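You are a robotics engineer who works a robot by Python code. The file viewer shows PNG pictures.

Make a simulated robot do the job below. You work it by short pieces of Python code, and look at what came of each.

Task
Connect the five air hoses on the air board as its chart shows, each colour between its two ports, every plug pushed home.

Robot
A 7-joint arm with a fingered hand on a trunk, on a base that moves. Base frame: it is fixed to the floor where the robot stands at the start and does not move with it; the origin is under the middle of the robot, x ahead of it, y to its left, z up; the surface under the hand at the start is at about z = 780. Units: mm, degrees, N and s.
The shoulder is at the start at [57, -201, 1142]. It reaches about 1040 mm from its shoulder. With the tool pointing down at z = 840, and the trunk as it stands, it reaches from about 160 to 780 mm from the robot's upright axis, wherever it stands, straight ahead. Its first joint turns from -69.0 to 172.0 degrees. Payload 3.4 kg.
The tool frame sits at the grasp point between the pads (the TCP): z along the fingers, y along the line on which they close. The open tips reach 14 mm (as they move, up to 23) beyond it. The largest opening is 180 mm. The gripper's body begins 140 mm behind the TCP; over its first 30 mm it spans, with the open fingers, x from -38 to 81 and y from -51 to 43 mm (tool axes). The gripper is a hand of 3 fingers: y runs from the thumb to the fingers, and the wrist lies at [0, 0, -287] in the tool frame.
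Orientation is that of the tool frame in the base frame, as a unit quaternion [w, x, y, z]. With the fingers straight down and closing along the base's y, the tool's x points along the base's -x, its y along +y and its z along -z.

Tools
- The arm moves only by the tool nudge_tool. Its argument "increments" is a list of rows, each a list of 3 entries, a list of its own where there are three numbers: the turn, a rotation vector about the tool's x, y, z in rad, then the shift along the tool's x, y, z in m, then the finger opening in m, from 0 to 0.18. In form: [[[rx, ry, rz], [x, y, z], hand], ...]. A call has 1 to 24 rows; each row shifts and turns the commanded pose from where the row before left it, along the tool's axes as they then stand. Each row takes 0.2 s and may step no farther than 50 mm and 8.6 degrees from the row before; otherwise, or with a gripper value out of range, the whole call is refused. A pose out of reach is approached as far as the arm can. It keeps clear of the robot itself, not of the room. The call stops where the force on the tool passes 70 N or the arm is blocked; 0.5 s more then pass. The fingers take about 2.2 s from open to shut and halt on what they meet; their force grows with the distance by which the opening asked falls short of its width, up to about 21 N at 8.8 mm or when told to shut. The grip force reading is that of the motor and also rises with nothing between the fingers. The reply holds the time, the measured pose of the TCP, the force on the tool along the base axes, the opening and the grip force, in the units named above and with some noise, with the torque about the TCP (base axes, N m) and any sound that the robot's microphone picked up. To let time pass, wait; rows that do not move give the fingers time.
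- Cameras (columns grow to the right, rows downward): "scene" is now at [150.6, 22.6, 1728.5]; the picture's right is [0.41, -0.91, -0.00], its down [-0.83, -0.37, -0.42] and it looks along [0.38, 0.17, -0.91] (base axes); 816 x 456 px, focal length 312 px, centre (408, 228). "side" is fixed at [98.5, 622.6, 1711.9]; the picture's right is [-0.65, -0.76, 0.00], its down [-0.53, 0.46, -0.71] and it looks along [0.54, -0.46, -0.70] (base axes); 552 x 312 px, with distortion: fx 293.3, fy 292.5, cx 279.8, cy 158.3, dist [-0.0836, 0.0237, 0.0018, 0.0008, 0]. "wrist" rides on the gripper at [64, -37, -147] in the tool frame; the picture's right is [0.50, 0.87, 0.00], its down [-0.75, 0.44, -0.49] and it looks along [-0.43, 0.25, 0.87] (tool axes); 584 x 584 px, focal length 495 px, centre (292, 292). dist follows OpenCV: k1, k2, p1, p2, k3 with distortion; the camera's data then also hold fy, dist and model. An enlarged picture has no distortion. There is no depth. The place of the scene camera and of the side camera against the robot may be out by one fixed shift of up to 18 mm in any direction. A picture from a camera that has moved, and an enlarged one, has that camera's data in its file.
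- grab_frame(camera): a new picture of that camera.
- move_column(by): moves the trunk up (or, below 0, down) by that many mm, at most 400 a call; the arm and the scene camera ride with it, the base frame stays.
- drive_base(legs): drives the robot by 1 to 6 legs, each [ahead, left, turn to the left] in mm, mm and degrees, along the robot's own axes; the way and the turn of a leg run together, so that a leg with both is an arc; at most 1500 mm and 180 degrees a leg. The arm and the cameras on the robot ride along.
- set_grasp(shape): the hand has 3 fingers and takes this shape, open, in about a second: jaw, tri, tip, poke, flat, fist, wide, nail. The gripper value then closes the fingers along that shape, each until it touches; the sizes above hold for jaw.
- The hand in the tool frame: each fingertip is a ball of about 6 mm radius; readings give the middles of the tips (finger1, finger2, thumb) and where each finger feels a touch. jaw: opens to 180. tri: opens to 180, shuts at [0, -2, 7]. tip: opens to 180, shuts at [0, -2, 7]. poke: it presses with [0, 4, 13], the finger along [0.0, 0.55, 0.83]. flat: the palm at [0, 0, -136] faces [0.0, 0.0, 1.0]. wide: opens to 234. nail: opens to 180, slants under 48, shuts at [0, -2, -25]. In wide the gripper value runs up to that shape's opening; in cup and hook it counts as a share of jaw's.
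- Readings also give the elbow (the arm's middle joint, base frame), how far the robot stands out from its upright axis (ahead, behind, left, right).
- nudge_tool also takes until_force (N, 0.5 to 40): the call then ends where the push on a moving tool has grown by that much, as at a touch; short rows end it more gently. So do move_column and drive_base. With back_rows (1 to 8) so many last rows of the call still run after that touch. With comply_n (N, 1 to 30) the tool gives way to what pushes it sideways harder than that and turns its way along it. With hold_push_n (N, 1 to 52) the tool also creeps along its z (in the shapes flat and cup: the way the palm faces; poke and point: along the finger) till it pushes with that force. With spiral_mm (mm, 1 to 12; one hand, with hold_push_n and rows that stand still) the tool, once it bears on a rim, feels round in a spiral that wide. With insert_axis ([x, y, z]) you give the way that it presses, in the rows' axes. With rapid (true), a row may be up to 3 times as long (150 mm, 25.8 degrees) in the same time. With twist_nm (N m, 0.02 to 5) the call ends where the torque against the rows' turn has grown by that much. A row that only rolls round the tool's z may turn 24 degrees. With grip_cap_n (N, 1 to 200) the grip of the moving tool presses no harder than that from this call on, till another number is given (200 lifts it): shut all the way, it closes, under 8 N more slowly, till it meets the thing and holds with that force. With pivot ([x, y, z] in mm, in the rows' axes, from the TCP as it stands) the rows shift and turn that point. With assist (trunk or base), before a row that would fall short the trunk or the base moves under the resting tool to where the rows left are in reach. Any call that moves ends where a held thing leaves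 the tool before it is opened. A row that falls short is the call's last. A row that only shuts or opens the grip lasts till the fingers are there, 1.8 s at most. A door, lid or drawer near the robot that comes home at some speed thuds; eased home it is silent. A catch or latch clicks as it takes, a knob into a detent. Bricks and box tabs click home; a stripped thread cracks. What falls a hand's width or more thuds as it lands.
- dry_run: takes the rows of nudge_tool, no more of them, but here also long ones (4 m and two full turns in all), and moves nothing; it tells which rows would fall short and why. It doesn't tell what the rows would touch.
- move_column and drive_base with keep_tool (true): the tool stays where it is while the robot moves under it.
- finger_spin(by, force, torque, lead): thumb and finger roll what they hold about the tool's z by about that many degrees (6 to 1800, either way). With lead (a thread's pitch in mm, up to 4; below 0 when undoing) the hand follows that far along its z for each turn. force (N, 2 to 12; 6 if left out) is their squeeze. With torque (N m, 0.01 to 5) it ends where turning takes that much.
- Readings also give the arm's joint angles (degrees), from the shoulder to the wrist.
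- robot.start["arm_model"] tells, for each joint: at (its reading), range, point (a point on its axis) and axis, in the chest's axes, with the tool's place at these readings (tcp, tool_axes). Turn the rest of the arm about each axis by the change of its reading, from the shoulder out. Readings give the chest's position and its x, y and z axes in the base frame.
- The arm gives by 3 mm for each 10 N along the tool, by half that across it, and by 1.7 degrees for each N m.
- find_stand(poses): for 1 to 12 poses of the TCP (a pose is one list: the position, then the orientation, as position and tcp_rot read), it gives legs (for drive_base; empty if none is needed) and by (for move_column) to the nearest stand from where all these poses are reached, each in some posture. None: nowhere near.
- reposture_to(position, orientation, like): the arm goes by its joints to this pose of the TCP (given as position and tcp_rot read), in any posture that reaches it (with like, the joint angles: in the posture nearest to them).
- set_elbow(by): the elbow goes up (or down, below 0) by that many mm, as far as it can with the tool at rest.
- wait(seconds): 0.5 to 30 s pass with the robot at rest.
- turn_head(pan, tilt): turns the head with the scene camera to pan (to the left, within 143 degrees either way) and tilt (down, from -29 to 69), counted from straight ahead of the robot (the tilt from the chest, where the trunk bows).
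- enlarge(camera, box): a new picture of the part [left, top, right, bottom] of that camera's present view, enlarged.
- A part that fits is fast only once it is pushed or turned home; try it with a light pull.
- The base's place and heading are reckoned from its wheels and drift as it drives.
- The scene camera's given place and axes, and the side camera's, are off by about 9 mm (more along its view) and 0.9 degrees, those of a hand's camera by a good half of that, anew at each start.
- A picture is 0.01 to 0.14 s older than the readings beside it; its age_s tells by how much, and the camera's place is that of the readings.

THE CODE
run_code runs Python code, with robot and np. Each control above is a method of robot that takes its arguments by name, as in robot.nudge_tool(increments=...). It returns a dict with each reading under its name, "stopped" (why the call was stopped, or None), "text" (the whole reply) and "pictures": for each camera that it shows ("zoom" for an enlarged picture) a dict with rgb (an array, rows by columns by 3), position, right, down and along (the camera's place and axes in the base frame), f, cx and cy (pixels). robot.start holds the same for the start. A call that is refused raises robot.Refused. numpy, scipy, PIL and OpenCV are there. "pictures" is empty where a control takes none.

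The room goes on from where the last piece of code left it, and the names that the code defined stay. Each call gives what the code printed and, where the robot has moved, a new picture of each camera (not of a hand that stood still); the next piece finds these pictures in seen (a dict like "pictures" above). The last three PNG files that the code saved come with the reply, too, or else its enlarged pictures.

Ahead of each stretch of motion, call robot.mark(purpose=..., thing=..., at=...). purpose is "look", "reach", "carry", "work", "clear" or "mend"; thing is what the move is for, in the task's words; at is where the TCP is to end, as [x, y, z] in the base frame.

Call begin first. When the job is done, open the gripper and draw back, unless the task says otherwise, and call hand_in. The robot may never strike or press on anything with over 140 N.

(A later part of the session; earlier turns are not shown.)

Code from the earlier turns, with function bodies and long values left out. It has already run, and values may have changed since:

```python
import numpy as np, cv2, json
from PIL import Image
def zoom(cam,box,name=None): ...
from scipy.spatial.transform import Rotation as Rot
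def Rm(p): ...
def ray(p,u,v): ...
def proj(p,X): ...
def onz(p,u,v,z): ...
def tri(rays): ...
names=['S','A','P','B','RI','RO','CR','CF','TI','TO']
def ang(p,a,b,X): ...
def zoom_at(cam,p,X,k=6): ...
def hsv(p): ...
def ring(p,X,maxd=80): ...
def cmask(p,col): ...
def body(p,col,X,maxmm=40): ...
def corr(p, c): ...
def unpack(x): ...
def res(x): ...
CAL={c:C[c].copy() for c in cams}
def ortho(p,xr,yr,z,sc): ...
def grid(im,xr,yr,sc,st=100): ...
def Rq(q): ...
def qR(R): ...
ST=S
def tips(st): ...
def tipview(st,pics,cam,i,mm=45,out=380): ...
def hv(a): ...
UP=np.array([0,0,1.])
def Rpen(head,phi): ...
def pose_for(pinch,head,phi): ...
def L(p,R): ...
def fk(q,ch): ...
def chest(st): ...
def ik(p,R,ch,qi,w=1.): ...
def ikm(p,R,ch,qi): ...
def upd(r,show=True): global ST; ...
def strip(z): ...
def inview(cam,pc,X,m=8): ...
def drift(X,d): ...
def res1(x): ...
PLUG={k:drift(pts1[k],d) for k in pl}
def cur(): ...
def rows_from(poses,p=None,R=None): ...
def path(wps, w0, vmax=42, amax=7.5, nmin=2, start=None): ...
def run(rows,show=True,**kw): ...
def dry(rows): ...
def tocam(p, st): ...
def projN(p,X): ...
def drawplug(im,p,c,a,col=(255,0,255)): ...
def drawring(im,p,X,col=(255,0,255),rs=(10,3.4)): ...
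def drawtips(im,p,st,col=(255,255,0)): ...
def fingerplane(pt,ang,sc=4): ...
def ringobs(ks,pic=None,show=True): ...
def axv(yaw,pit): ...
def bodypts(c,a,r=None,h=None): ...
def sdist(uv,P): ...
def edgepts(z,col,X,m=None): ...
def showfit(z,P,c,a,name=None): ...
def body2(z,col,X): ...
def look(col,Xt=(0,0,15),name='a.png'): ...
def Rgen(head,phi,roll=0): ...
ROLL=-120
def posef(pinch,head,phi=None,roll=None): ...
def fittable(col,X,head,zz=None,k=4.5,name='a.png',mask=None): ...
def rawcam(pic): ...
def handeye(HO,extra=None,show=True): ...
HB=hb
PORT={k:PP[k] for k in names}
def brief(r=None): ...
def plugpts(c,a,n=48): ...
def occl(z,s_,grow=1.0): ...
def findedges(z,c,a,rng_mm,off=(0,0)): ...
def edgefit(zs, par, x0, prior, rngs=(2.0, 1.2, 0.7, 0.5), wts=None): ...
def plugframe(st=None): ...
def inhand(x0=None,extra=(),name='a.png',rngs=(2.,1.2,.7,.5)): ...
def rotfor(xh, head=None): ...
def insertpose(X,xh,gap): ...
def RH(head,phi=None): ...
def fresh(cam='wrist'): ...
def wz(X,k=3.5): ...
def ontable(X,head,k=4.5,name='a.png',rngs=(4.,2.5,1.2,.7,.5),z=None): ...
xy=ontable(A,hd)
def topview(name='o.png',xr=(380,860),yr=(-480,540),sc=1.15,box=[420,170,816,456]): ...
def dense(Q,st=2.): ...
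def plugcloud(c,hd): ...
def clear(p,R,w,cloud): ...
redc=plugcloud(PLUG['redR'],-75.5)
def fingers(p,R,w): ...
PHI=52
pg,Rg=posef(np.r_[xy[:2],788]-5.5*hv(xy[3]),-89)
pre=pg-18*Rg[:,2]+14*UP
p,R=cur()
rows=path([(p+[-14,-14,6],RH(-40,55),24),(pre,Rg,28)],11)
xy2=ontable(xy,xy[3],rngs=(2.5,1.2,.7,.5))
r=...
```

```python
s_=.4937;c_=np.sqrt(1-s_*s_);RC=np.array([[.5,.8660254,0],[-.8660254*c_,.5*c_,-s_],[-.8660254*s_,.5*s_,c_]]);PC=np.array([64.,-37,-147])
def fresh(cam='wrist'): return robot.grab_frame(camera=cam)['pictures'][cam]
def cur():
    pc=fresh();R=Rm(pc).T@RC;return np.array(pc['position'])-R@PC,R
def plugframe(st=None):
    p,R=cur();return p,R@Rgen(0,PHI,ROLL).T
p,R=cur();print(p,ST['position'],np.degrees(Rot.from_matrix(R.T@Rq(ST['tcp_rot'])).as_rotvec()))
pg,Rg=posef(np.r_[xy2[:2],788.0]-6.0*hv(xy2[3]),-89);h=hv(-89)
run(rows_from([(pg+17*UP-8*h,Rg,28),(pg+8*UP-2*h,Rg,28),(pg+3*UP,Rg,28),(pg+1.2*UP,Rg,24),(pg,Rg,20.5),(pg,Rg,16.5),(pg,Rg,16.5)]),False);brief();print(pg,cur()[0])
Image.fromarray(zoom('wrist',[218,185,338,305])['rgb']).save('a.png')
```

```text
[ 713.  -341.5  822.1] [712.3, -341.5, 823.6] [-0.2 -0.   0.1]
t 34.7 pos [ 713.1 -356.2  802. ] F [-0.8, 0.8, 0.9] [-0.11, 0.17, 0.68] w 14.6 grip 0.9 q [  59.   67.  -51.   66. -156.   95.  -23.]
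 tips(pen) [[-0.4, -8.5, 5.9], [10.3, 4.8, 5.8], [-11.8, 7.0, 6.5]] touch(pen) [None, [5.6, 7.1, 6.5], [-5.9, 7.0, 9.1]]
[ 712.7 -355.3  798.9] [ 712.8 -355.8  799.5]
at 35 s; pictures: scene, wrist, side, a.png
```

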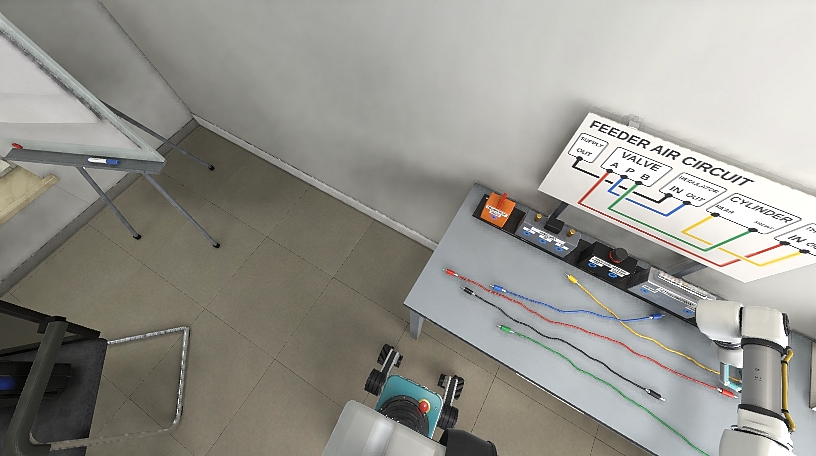

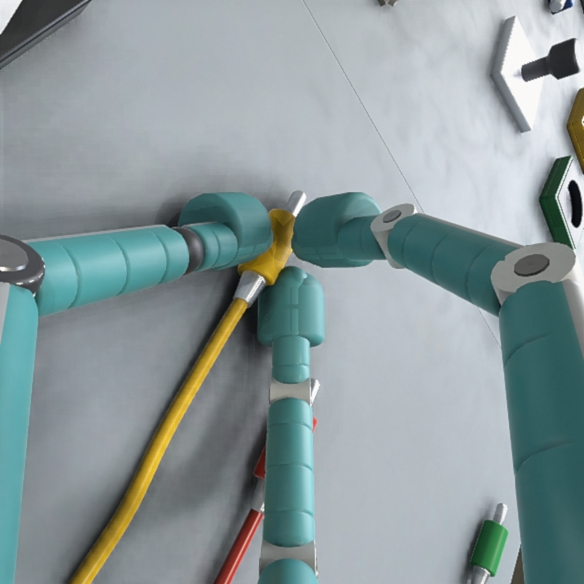

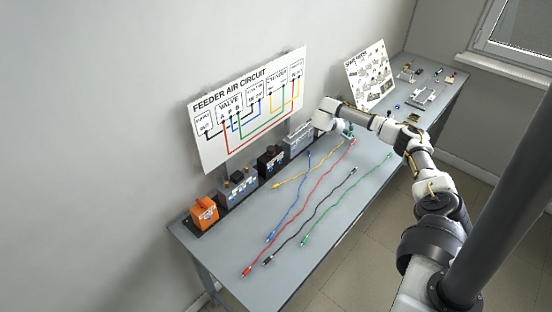

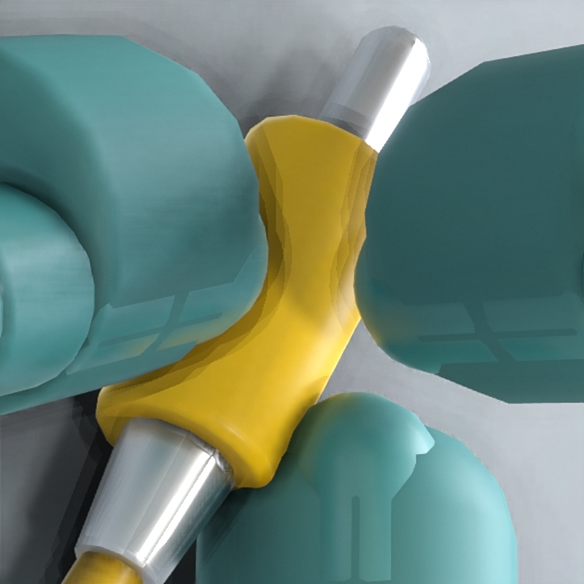

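```python
def tipsw(key='fingertips'):
    p,R=cur();return np.array([p+R@np.array(t) if isinstance(t,(list,tuple)) else [np.nan]*3 for t in ST.get(key,[None]*3)])
p,R=cur()
run(rows_from([(p,R,24),(p-1.5*UP,R,24),(p-3*UP,R,24),(p-3*UP,R,24),(p-3*UP,R,24)]),False);brief();print(cur()[0],tipsw(),tipsw('touch'))
xy2=ontable(xy2,xy2[3],rngs=(2.5,1.2,.7,.5))
```

```text
t 36.5 pos [ 713.6 -355.9  797.9] F [0.3, -0.6, 2.9] [-0.31, 0.18, 2.13] w 23.4 grip 0.0 q [  59.   67.  -51.   66. -156.   95.  -23.]
 tips(pen) [[0.4, -18.8, 6.8], [15.2, 8.3, 7.1], [-14.4, 8.0, 6.8]] touch(pen) [None, [13.2, 12.2, 15.0], [-14.9, 13.1, 14.0]]
[ 712.  -356.5  797.3] [[ 711.9 -373.5  808. ]
 [ 696.9 -357.3  786.4]
 [ 726.5 -356.7  786.8]] [[   nan    nan    nan]
 [ 698.9 -361.1  778.5]
 [ 726.9 -359.3  778.4]]
on bench [ 713.5 -363.2  785.9  -74. ] sd [0.2 0.3 0.4 0.3]
at 37 s; pictures: scene, wrist, side, a.png
```

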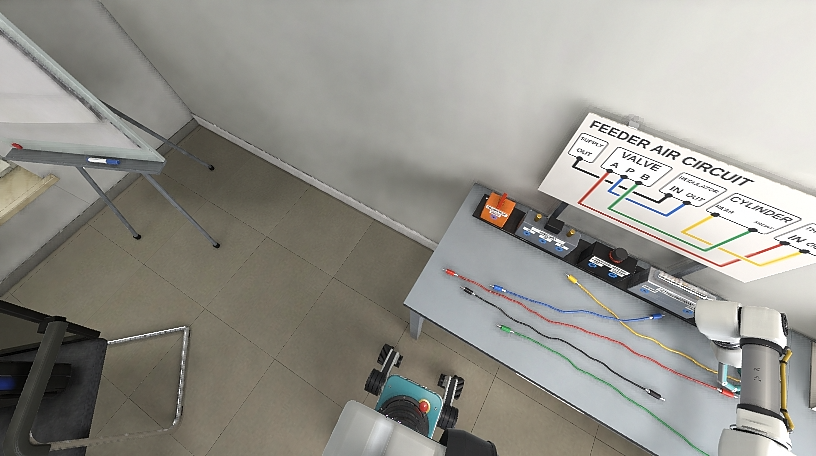

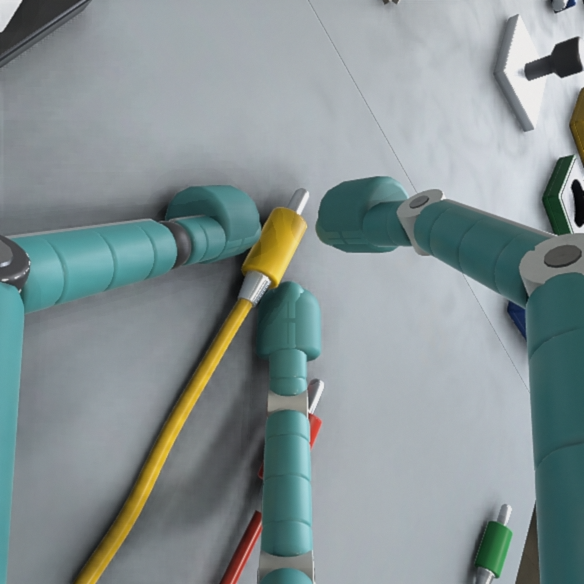

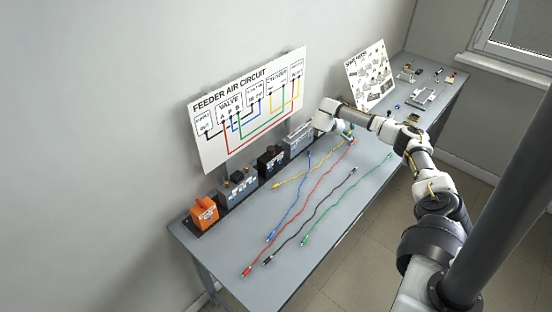

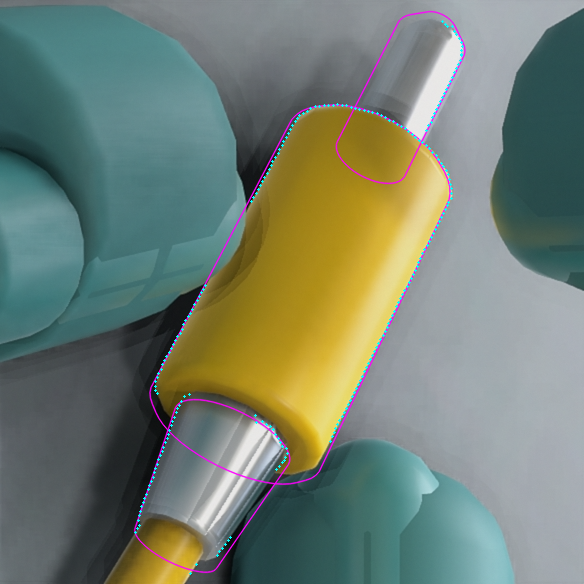

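```python
ZT=785.5
p,R=cur();q=p+[.5,0,-1.5]
run(rows_from([(q,R,19),(q-1.0*UP,R,11),(q-1.0*UP,R,11),(q-1.0*UP,R,11)]),False,grip_cap_n=11);brief();print(cur()[0],tipsw(),tipsw('touch'))
Image.fromarray(zoom('wrist',[218,185,338,305])['rgb']).save('a.png')
```

```text
t 37.9 pos [ 713.1 -356.   796.2] F [-0.1, -0.1, 2.0] [0.17, 0.09, 2.17] w 17.0 grip 10.8 q [  59.   67.  -51.   66. -156.   95.  -22.]
 tips(pen) [[0.5, -6.2, 3.1], [9.9, 2.8, 6.7], [-11.4, 6.9, 5.2]] touch(pen) [[-2.0, -4.3, 9.6], [5.7, 5.9, 6.5], [-6.8, 5.6, 7.5]]
[ 712.8 -355.8  796.7] [[ 712.5 -362.1  799.7]
 [ 703.  -359.5  790.4]
 [ 724.2 -355.5  788.1]] [[ 715.  -366.   794.2]
 [ 707.1 -357.4  788.1]
 [ 719.7 -358.2  787.7]]
at 38 s; pictures: scene, wrist, side, a.png
```

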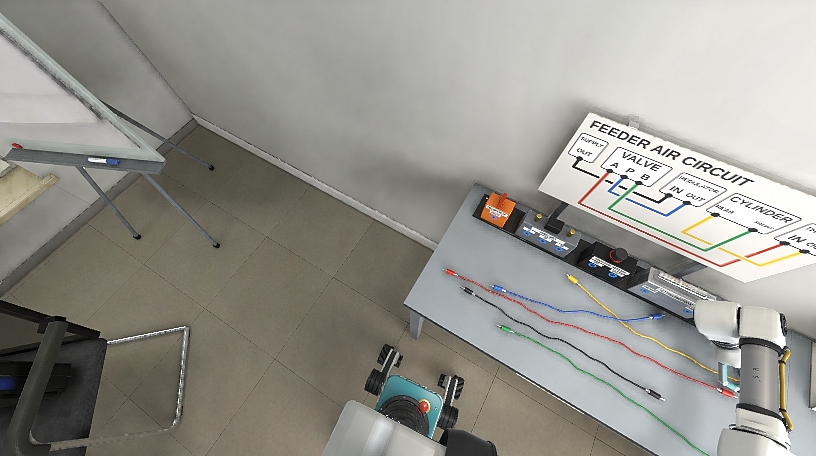

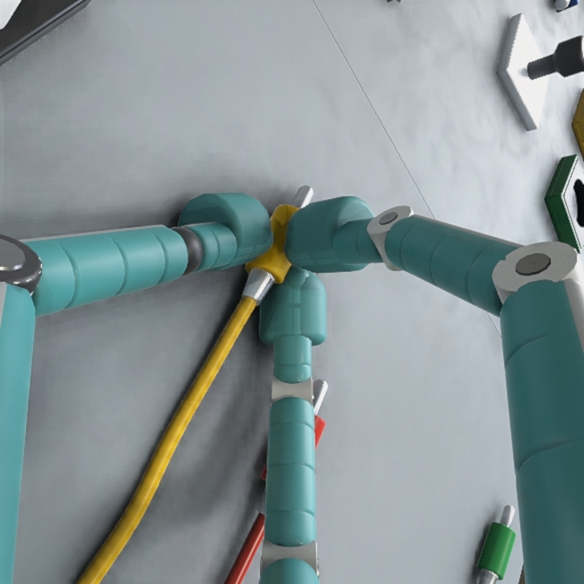

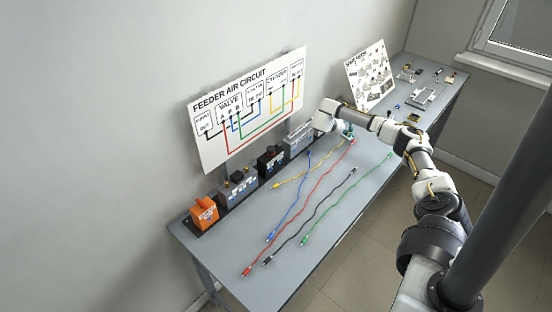

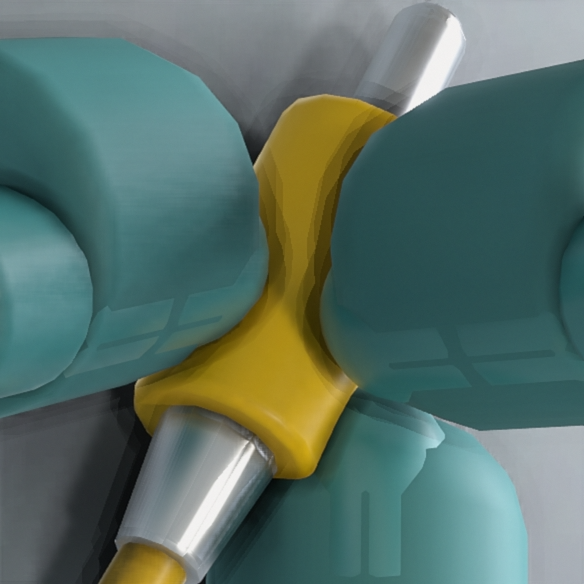

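```python
def inhand(x0=None,extra=(),name='a.png',rngs=(2.,1.2,.7,.5),yaw0=0):
    z=corr(zoom('wrist',[218,180,338,300]),CAL['wrist']);st=ST;p,F=plugframe();R=cur()[1]
    par=lambda x:(p+F@x[:3],F@axv(x[3],x[4]))
    Tp=np.array([F.T@R@np.array(t) for t in st['fingertips']]);side=np.argsort(Tp[:,2])[:2];pin=Tp[side].mean(0)
    def prior(x):
        a=axv(x[3],x[4]);v=pin-x[:3];v=v-(v@a)*a;return np.r_[v[1]/.7,(v[2]-1.5)/3.,x[3]/15,x[4]/10]
    if x0 is None:x0=np.r_[pin+7*hv(yaw0)-1.5*UP,yaw0,0]
    x,sd_,ims=edgefit([z]+list(extra),par,np.array(x0,float),prior,rngs)
    a=axv(x[3],x[4]);tip=x[:3]+27.6*a;v=pin-x[:3]
    print('in hand: centre',x[:3],'yaw %.1f pitch %.1f'%(x[3],x[4]),'sd',sd_,'tip',tip,'| pinch behind centre %.1f above axis %.1f'%(-v@a,(v-(v@a)*a)[2]),'world z %.1f'%par(x)[0][2])
    if name:Image.fromarray(np.hstack([np.ascontiguousarray(z['rgb'])]+[cv2.resize(i,(i.shape[1]*584//i.shape[0],584)) for i in ims])).save(name)
    return x
xh=inhand(yaw0=12,name='b.png')
robot.mark(purpose='carry',thing='yellow hose plug',at=[float(a) for a in PORT['TO']-20*hv(HB)])
p,R=cur()
run(rows_from([(p+4*UP,R,11),(p+12*UP,R,11),(p+22*UP,R,11),(p+30*UP,R,11)]),False);brief()
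xh=inhand(xh)
```

```text
in hand: centre [ 7.8  1.5 -9.9] yaw 13.4 pitch -1.7 sd [0.7 0.4 0.9 0.4 0.6] tip [ 34.7   7.9 -10.8] | pinch behind centre 6.2 above axis 2.2 world z 786.8
t 39.3 pos [ 713.7 -355.5  825.6] F [-0.7, 0.4, -0.2]  w 17.5 grip 7.8 q [  61.   69.  -51.   68. -155.   97.  -24.]
 tips(pen) [[-1.1, -4.9, 4.6], [10.6, 8.4, 5.9], [-11.4, 6.9, 5.2]] touch(pen) [[-0.3, 0.9, 7.1], [5.8, 7.9, 5.8], [-7.9, 7.2, 6.6]]
in hand: centre [  8.2   0.3 -13.4] yaw 5.0 pitch -1.1 sd [0.6 0.4 0.8 0.3 0.5] tip [ 35.7   2.7 -13.9] | pinch behind centre 8.6 above axis 3.8 world z 812.7
at 39 s; pictures: scene, wrist, side, b.png, a.png
```

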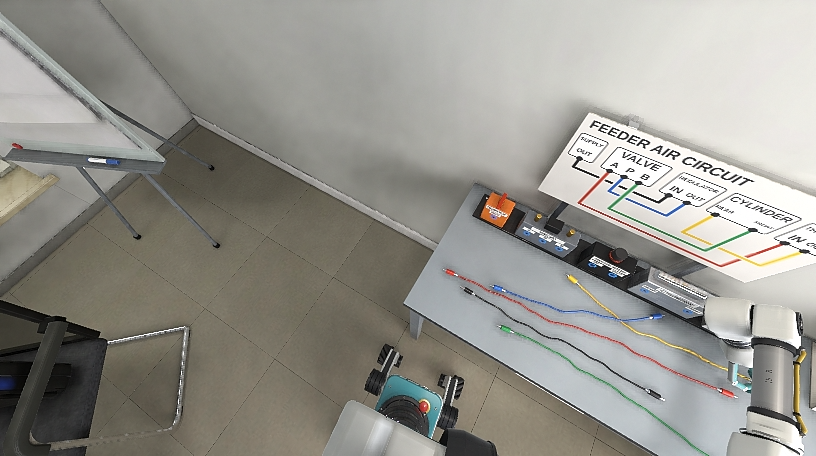

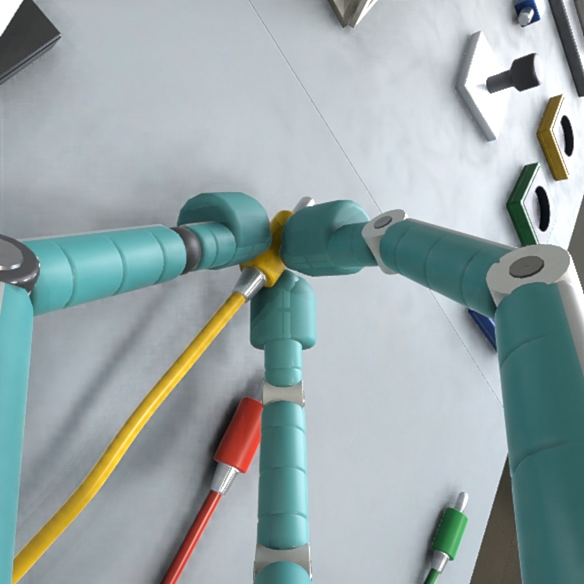

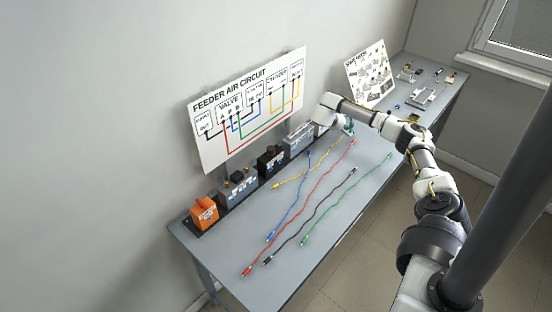

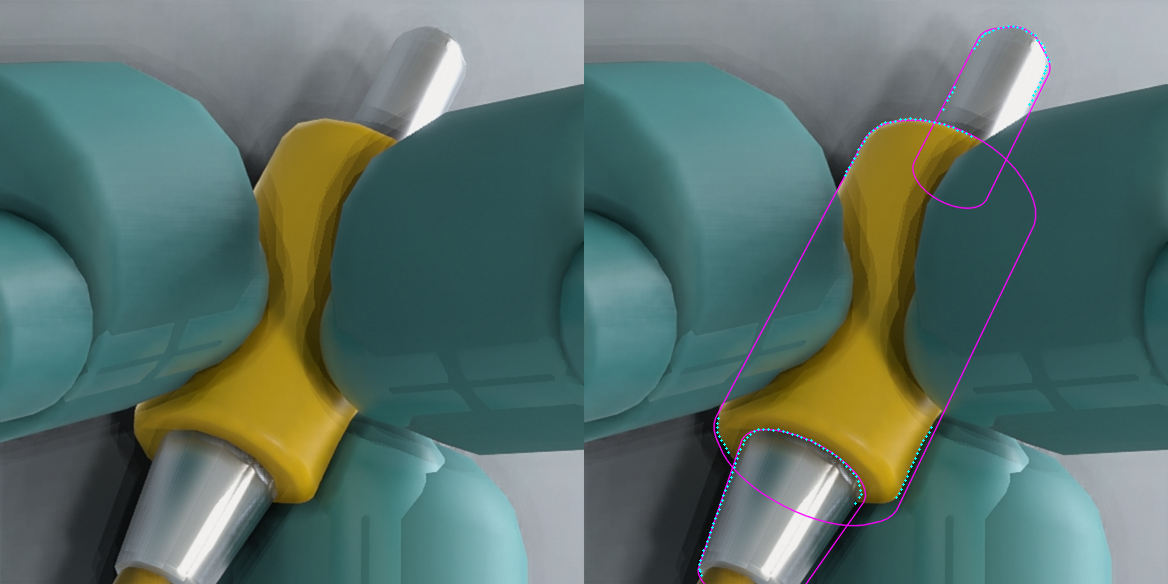

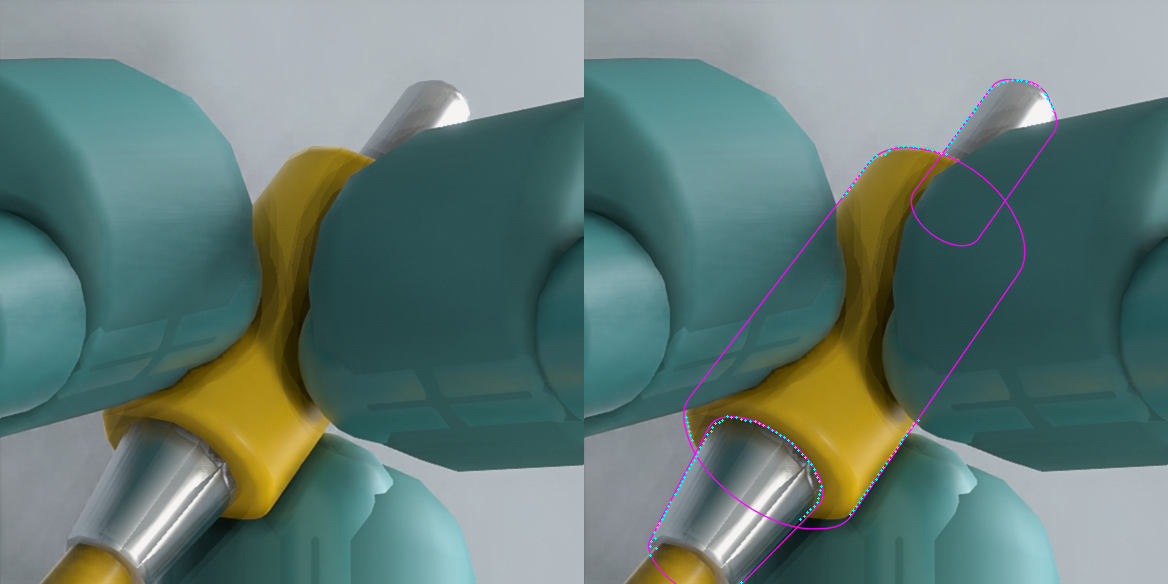

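```python
p,R=cur()
rows=path([(np.array([706,-336,828.]),RH(-50),11)],11,amax=5);print(len(rows))
run(rows,False);brief();xh=inhand(xh)
```

```text
9
t 41.5 pos [ 704.8 -333.9  826.8] F [0.6, -0.3, -0.7]  w 17.7 grip 7.4 q [  48.   93.  -55.   95. -144.   64.  -32.]
 tips(pen) [[-0.6, -5.6, 4.0], [10.1, 6.7, 6.3], [-11.4, 6.9, 5.2]] touch(pen) [[-1.2, -0.5, 7.2], [6.8, 7.5, 6.6], [-7.3, 6.9, 6.9]]
in hand: centre [  8.3   0.2 -12.9] yaw 4.5 pitch -0.3 sd [0.7 0.4 0.8 0.4 0.6] tip [ 35.8   2.3 -13.1] | pinch behind centre 8.0 above axis 4.0 world z 814.9
at 42 s; pictures: scene, wrist, side, a.png
```

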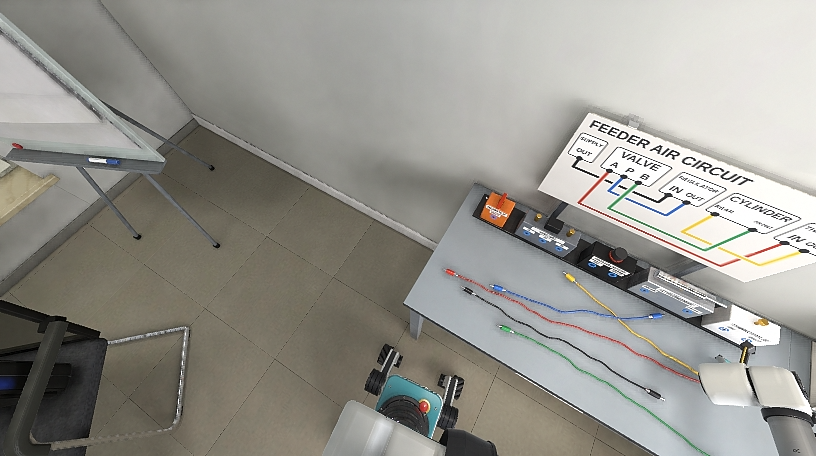

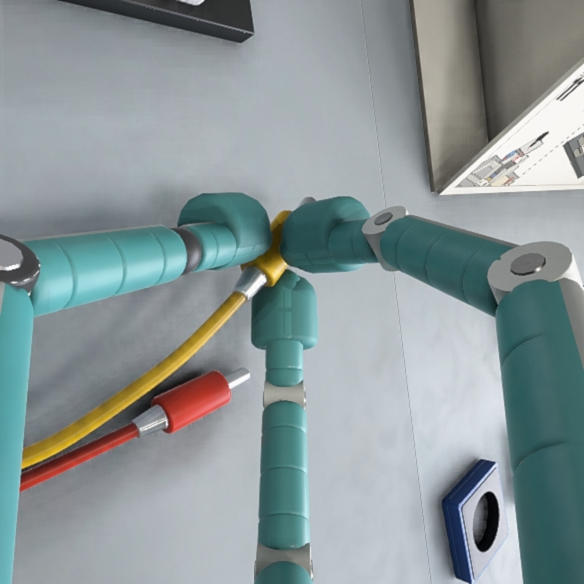

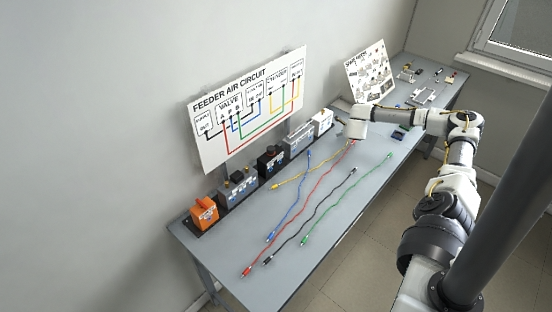

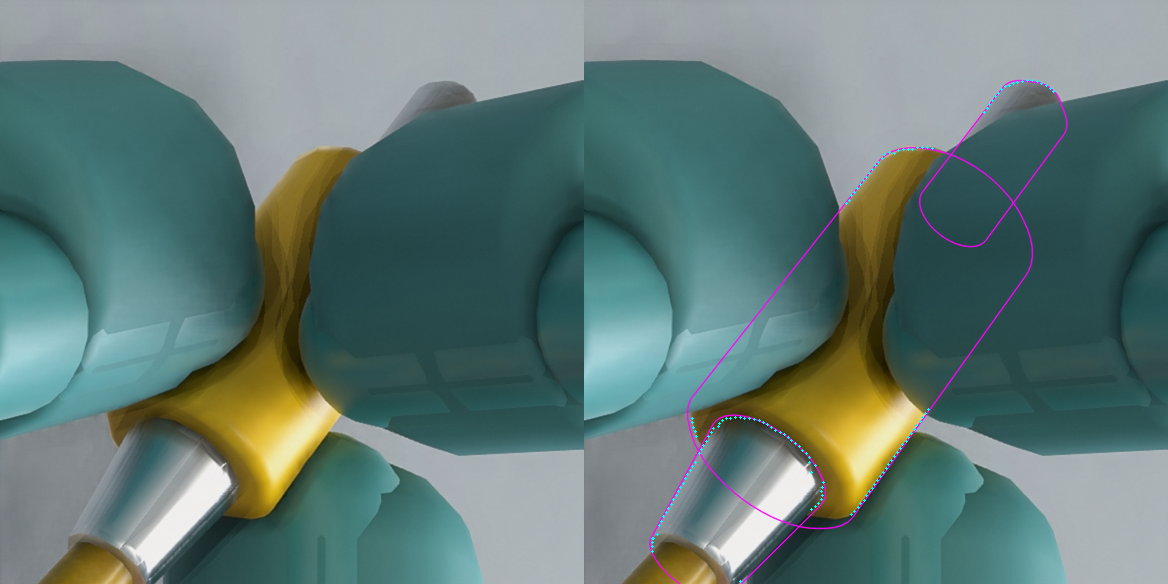

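```python
def okdry(rows):
    t=robot.dry_run(increments=rows[:24])['text'];ok=t.startswith('every row')
    if not ok:print(t)
    return ok
pi,Ri=insertpose(PORT['TO'],xh,36)
rows=path([(np.array([712,-318,835.]),RH(-22),11),(pi,Ri,11)],11,amax=5);print(len(rows))
if okdry(rows):
    run(rows,False);brief();xh=inhand(xh);ro=ringobs(names,fresh())
```

```text
11
t 45.6 pos [ 730.4 -309.6  840. ] F [-0.3, -0.8, 0.0]  w 11.6 grip 6.3 q [ -16.  121.  -40.   79. -112.  -24.  -58.]
 tips(pen) [[-0.2, -5.6, 5.3], [3.9, 3.0, 4.5], [-6.7, 4.1, 5.1]] touch(pen) []
 >> stopped in row 11: the held thing left the tool; the commanded pose is now the measured one
in hand: centre [ 4.8  1.6 -7.4] yaw 4.5 pitch -0.2 sd [2.1 0.6 3.  5.2 9.6] tip [32.3  3.8 -7.5] | pinch behind centre 3.2 above axis 1.6 world z 831.9
TO left,up,radius [-0.52, -1.59, 10.51] inl 1.00 D 217
at 46 s; pictures: scene, wrist, side, a.png
```

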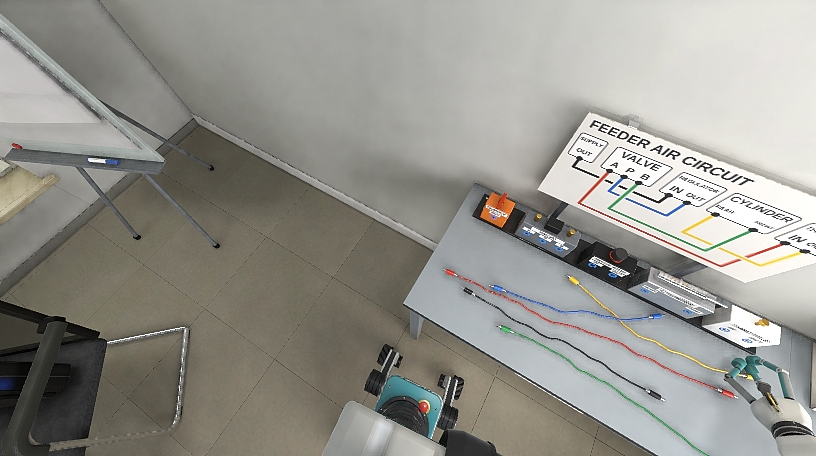

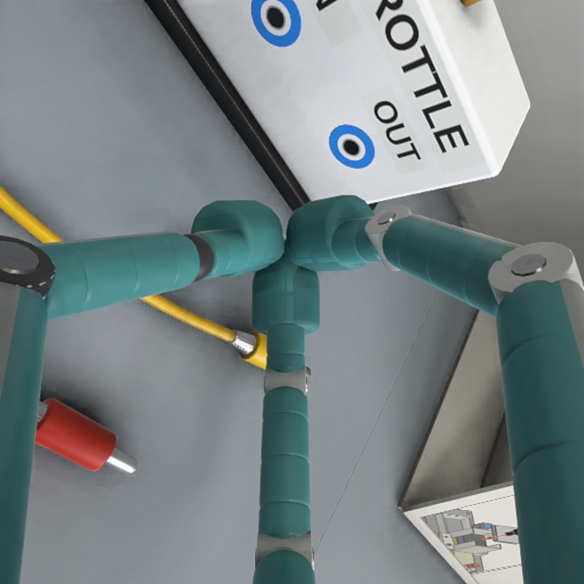

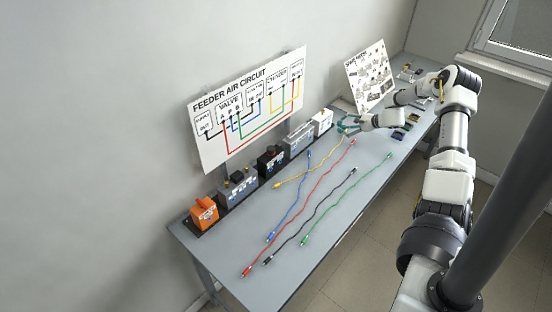

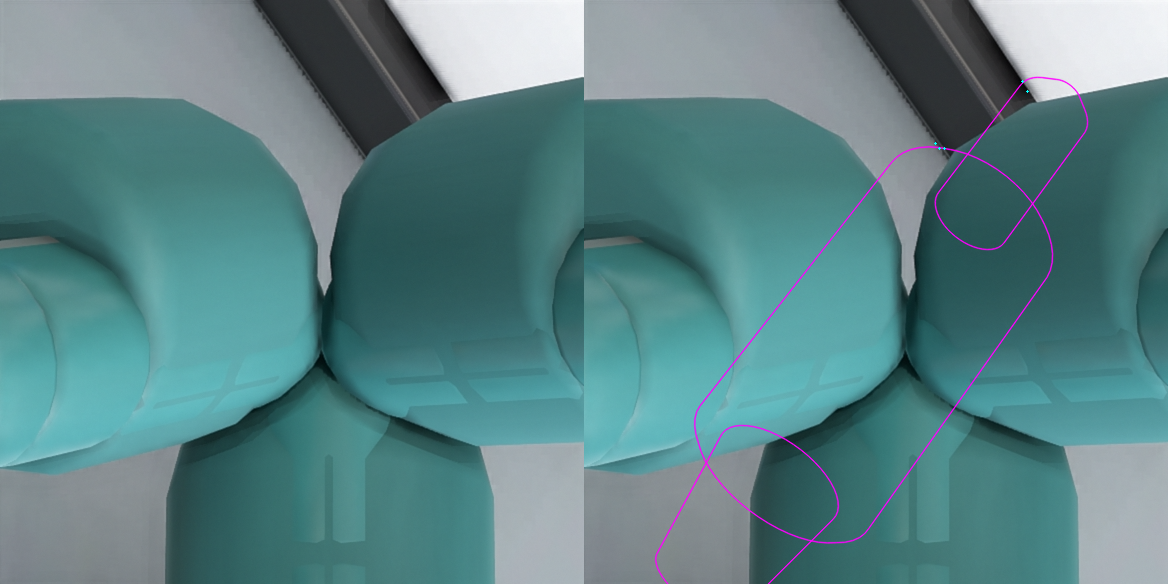

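```python
pw=corr(fresh(),CAL['wrist']);A,B=onz(pw,308,383,ZT),onz(pw,236,338,ZT);a=(A-B)/np.linalg.norm(A-B);hd=np.degrees(np.arctan2(a[1],a[0]));print(A,B,hd,np.linalg.norm(A-B))
xy=ontable(B+23.3*a,hd,k=4)
def trace(z,col,X,rad=60,zz=None):
    # centre line points of a hose of that colour near X, on the bench
    zz=zz or ZT-4.5;sc=3.;xr=(X[0]-rad,X[0]+rad);yr=(X[1]-rad,X[1]+rad);o=ortho(z,xr,yr,zz,sc);m=cmask({'rgb':o},col)
    dt=cv2.distanceTransform(m,cv2.DIST_L2,5);ys,xs=np.nonzero((dt>1.6*sc)&(dt<3.6*sc));return np.c_[xr[1]-xs/sc,yr[1]-ys/sc],o
def hoseat(z,col,X,half=14,zz=None):
    Q,o=trace(z,col,X,45,zz);c=Q[np.linalg.norm(Q-np.array(X[:2]),axis=1).argmin()]
    for _ in range(2):q=Q[np.linalg.norm(Q-c,axis=1)<half];c=q.mean(0)
    v=np.linalg.svd(q-c,full_matrices=False)[2][0];return c,np.degrees(np.arctan2(v[1],v[0]))
zs=corr(zoom('scene',[660,330,796,410]),CAL['scene'])
for y in(-275,-255,-235):print(hoseat(zs,'red',[640,y]))
topview()
```

```text
[ 745.  -388.6  785.5] [ 726.8 -342.9  785.5] -68.2981495781983 49.26185511975585
on bench [ 736.2 -361.6  785.3  -63.7] sd [0.2 0.3 0.4 0.3]
(array([ 636.4, -271.5]), np.float64(-14.500705419462808))
(array([ 633.3, -255.7]), np.float64(-14.83471046589508))
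(array([ 638.4, -242.8]), np.float64(-14.919555420359053))
at 46 s; pictures: a.png, o.png
```

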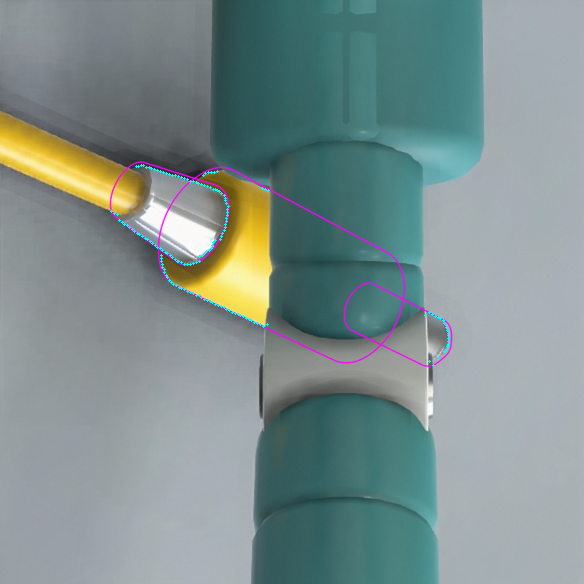

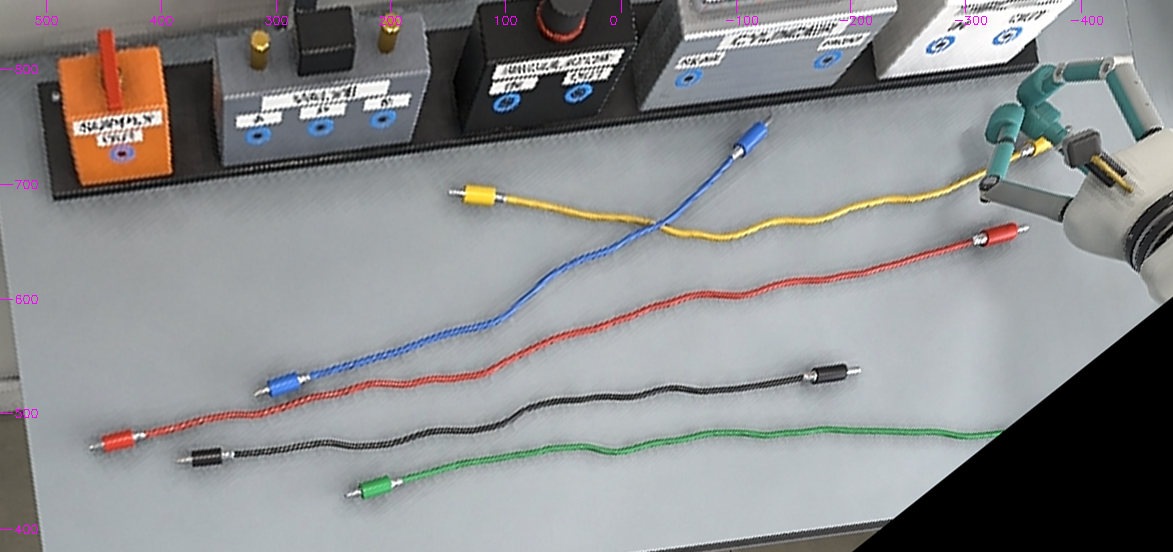

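```python
PHI=58
def nail(phi): return 8.8*np.cos(np.radians(phi))+3.4*np.sin(np.radians(phi))
for hd in(-64,-68,-72):
    pg,Rg=posef(np.r_[xy[:2],787.5]-6.5*hv(xy[3]),hd);print(hd,clear(pg,Rg,28,redc))
HD=-67;pg,Rg=posef(np.r_[xy[:2],787.5]-6.5*hv(xy[3]),HD);pre=pg-18*Rg[:,2]+14*UP
p,R=cur()
rows=path([(p+[-6,-16,2],RH(-28,56),24),(pre,Rg,28)],11)
robot.mark(purpose='mend',thing='yellow hose plug',at=[float(a) for a in pg])
if okdry(rows):
    run(rows,False);brief();print(pre,cur()[0]);xy2=ontable(xy,xy[3],rngs=(2.5,1.2,.7,.5))
```

```text
-64 [73.3, 3.1, 75.2]
-68 [72.5, 5.3, 75.7]
-72 [71.7, 7.9, 76.3]
t 48.5 pos [ 727.  -337.7  822.6] F [0.3, -0.3, 0.6]  w 27.8 grip 0.1 q [ -46.  139.  -20.  100.   48.  -49. -139.]
 tips(pen) [[0.1, -20.0, 6.8], [16.9, 10.5, 8.0], [-18.6, 10.3, 7.9]] touch(pen) []
[ 726.5 -339.8  821.8] [ 726.6 -339.5  823.3]
on bench [ 736.2 -363.1  785.4  -63.4] sd [0.1 0.4 0.3 0.2]
at 48 s; pictures: scene, wrist, side, a.png
```

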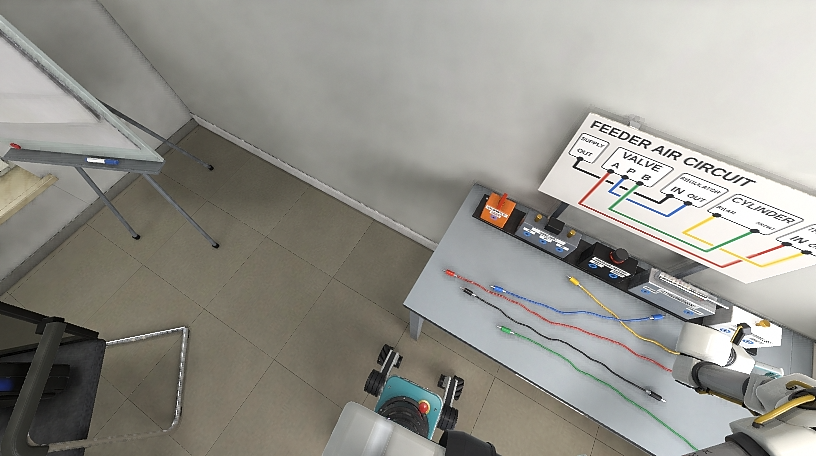

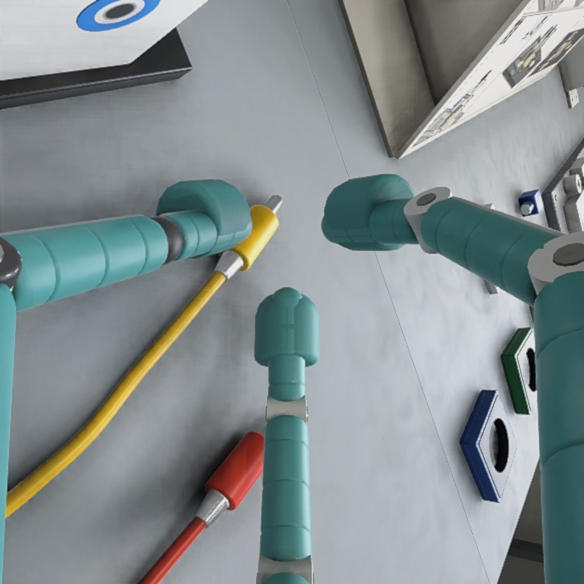

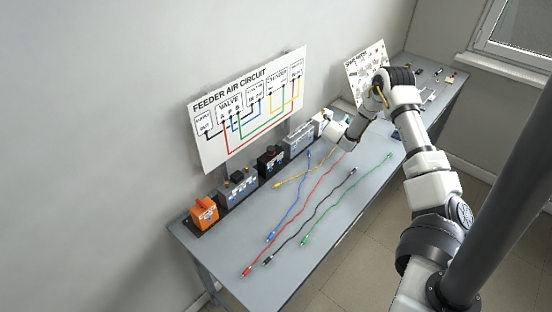

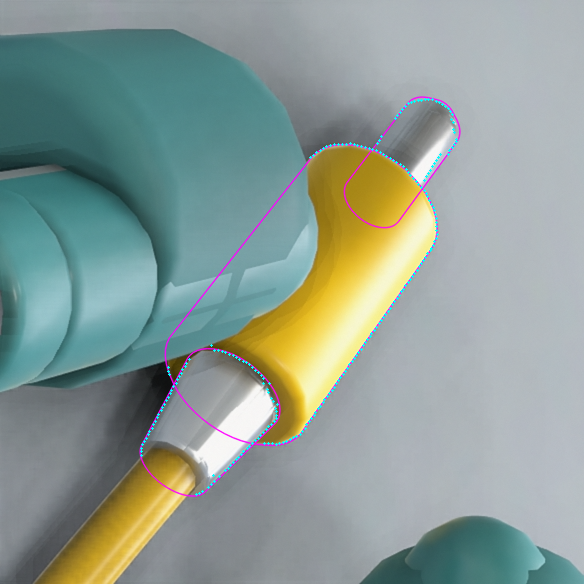

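```python
def pinch(x,HD,back=6.5,cap=4,wend=12,dz=0,w0=28):
    zt=ZT-7+nail(PHI)+dz
    pg,Rg=posef(np.r_[x[:2],zt-.3]-back*hv(x[3]),HD);h=hv(HD);k=.25*np.sin(np.radians(PHI))
    up=lambda w:(k*(w-19)+.3)*UP
    rows=rows_from([(pg+14*UP-6*h,Rg,w0),(pg+5*UP-1*h,Rg,w0),(pg+up(w0),Rg,w0-1),(pg+up(23),Rg,23),(pg,Rg,19),(pg-.6*UP,Rg,wend),(pg-.6*UP,Rg,wend),(pg-.6*UP,Rg,wend)])
    run(rows,False,grip_cap_n=cap);brief()
    if ST['stopped'] and ST['grasp_force']<1:
        p,R=cur();run(rows_from([(pg,Rg,wend)]*3),False);brief()
    print('aim',pg-.6*UP,'at',cur()[0],'tips z',tipsw()[:,2])
pinch(xy2,HD)
xh=inhand(yaw0=3)
```

```text
t 50.4 pos [ 732.3 -354.   795.9] F [0.2, 0.0, 1.4] [0.21, -0.01, 1.06] w 17.8 grip 3.2 q [ -51.  135.  -16.   95.   46.  -50. -141.]
 tips(pen) [[-0.9, -11.5, 5.7], [12.6, 5.3, 6.0], [-11.6, 5.9, 6.3]] touch(pen) [None, [7.4, 7.0, 6.1], [-6.9, 7.4, 8.8]]
aim [ 732.4 -355.3  795.9] at [ 732.9 -355.   795.5] tips z [802.2 787.8 787.1]
in hand: centre [  8.4  -1.4 -10.8] yaw 3.3 pitch 0.2 sd [0.6 0.3 0.6 0.4 0.7] tip [ 35.9   0.2 -10.7] | pinch behind centre 6.1 above axis 2.8 world z 784.7
at 50 s; pictures: scene, wrist, side, a.png
```

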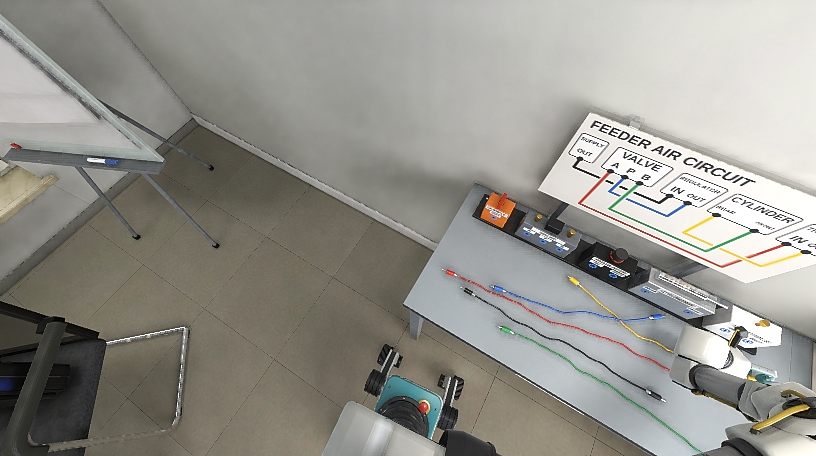

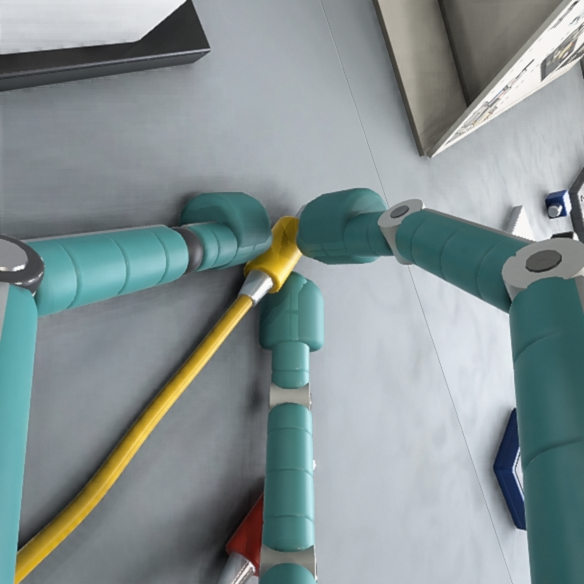

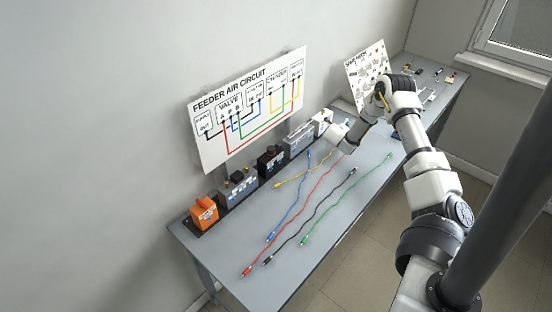

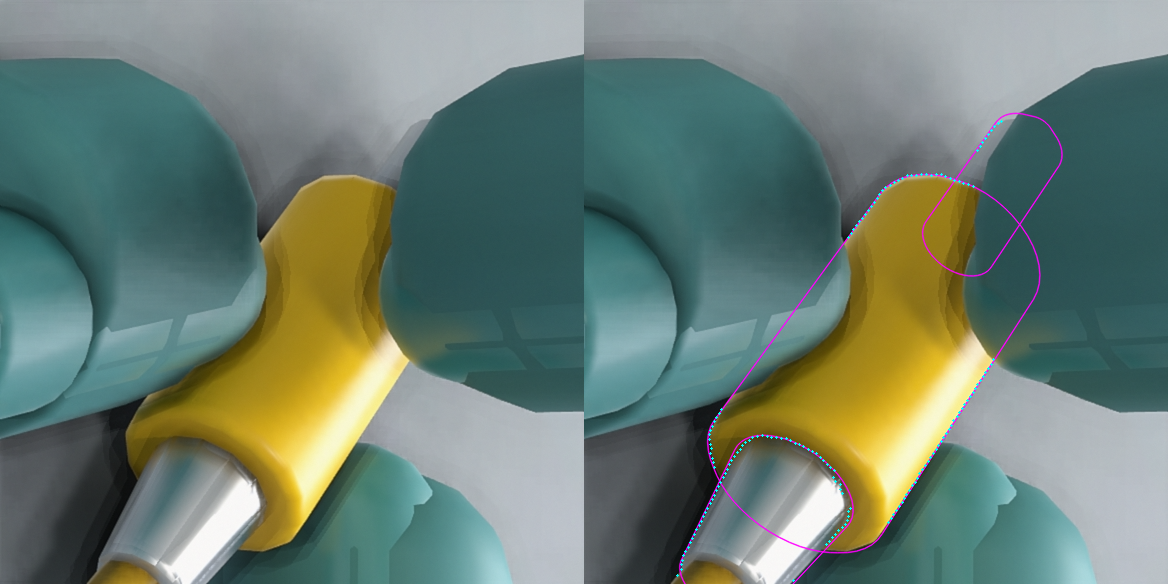

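```python
def poseplug(c,head,xh):
    F,R=rotfor(xh,head);return np.array(c)-F@xh[:3],R
hs=-75.5;Cs=np.r_[PLUG['redR'][:2],ZT+5]-42*hv(hs)
ps,Rs=poseplug(Cs,hs,xh);p,R=cur()
rows=path([(p+[-4,4,15],R,12),((p+ps)/2+[0,0,21],RH(-73),12),(ps-7*hv(hs)+14*UP,Rs,12)],12,vmax=22)
print(len(rows))
if okdry(rows):
    run(rows,False);brief();xh=inhand(xh)
```

```text
8
t 52.6 pos [ 644.1 -266.8  816.3] F [-0.4, -0.8, -0.6]  w 17.7 grip 3.1 q [ -45.  134.   -7.  113.   58.  -72. -137.]
 tips(pen) [[-0.9, -11.5, 5.7], [12.0, 7.7, 5.8], [-10.9, 6.5, 7.1]] touch(pen) [None, [8.5, 6.7, 5.7], [-6.5, 7.0, 7.0]]
in hand: centre [  8.5  -1.5 -11.7] yaw 0.9 pitch 4.9 sd [0.6 0.3 0.6 0.4 0.8] tip [36.  -1.1 -9.4] | pinch behind centre 6.6 above axis 2.8 world z 802.9
at 53 s; pictures: scene, wrist, side, a.png
```

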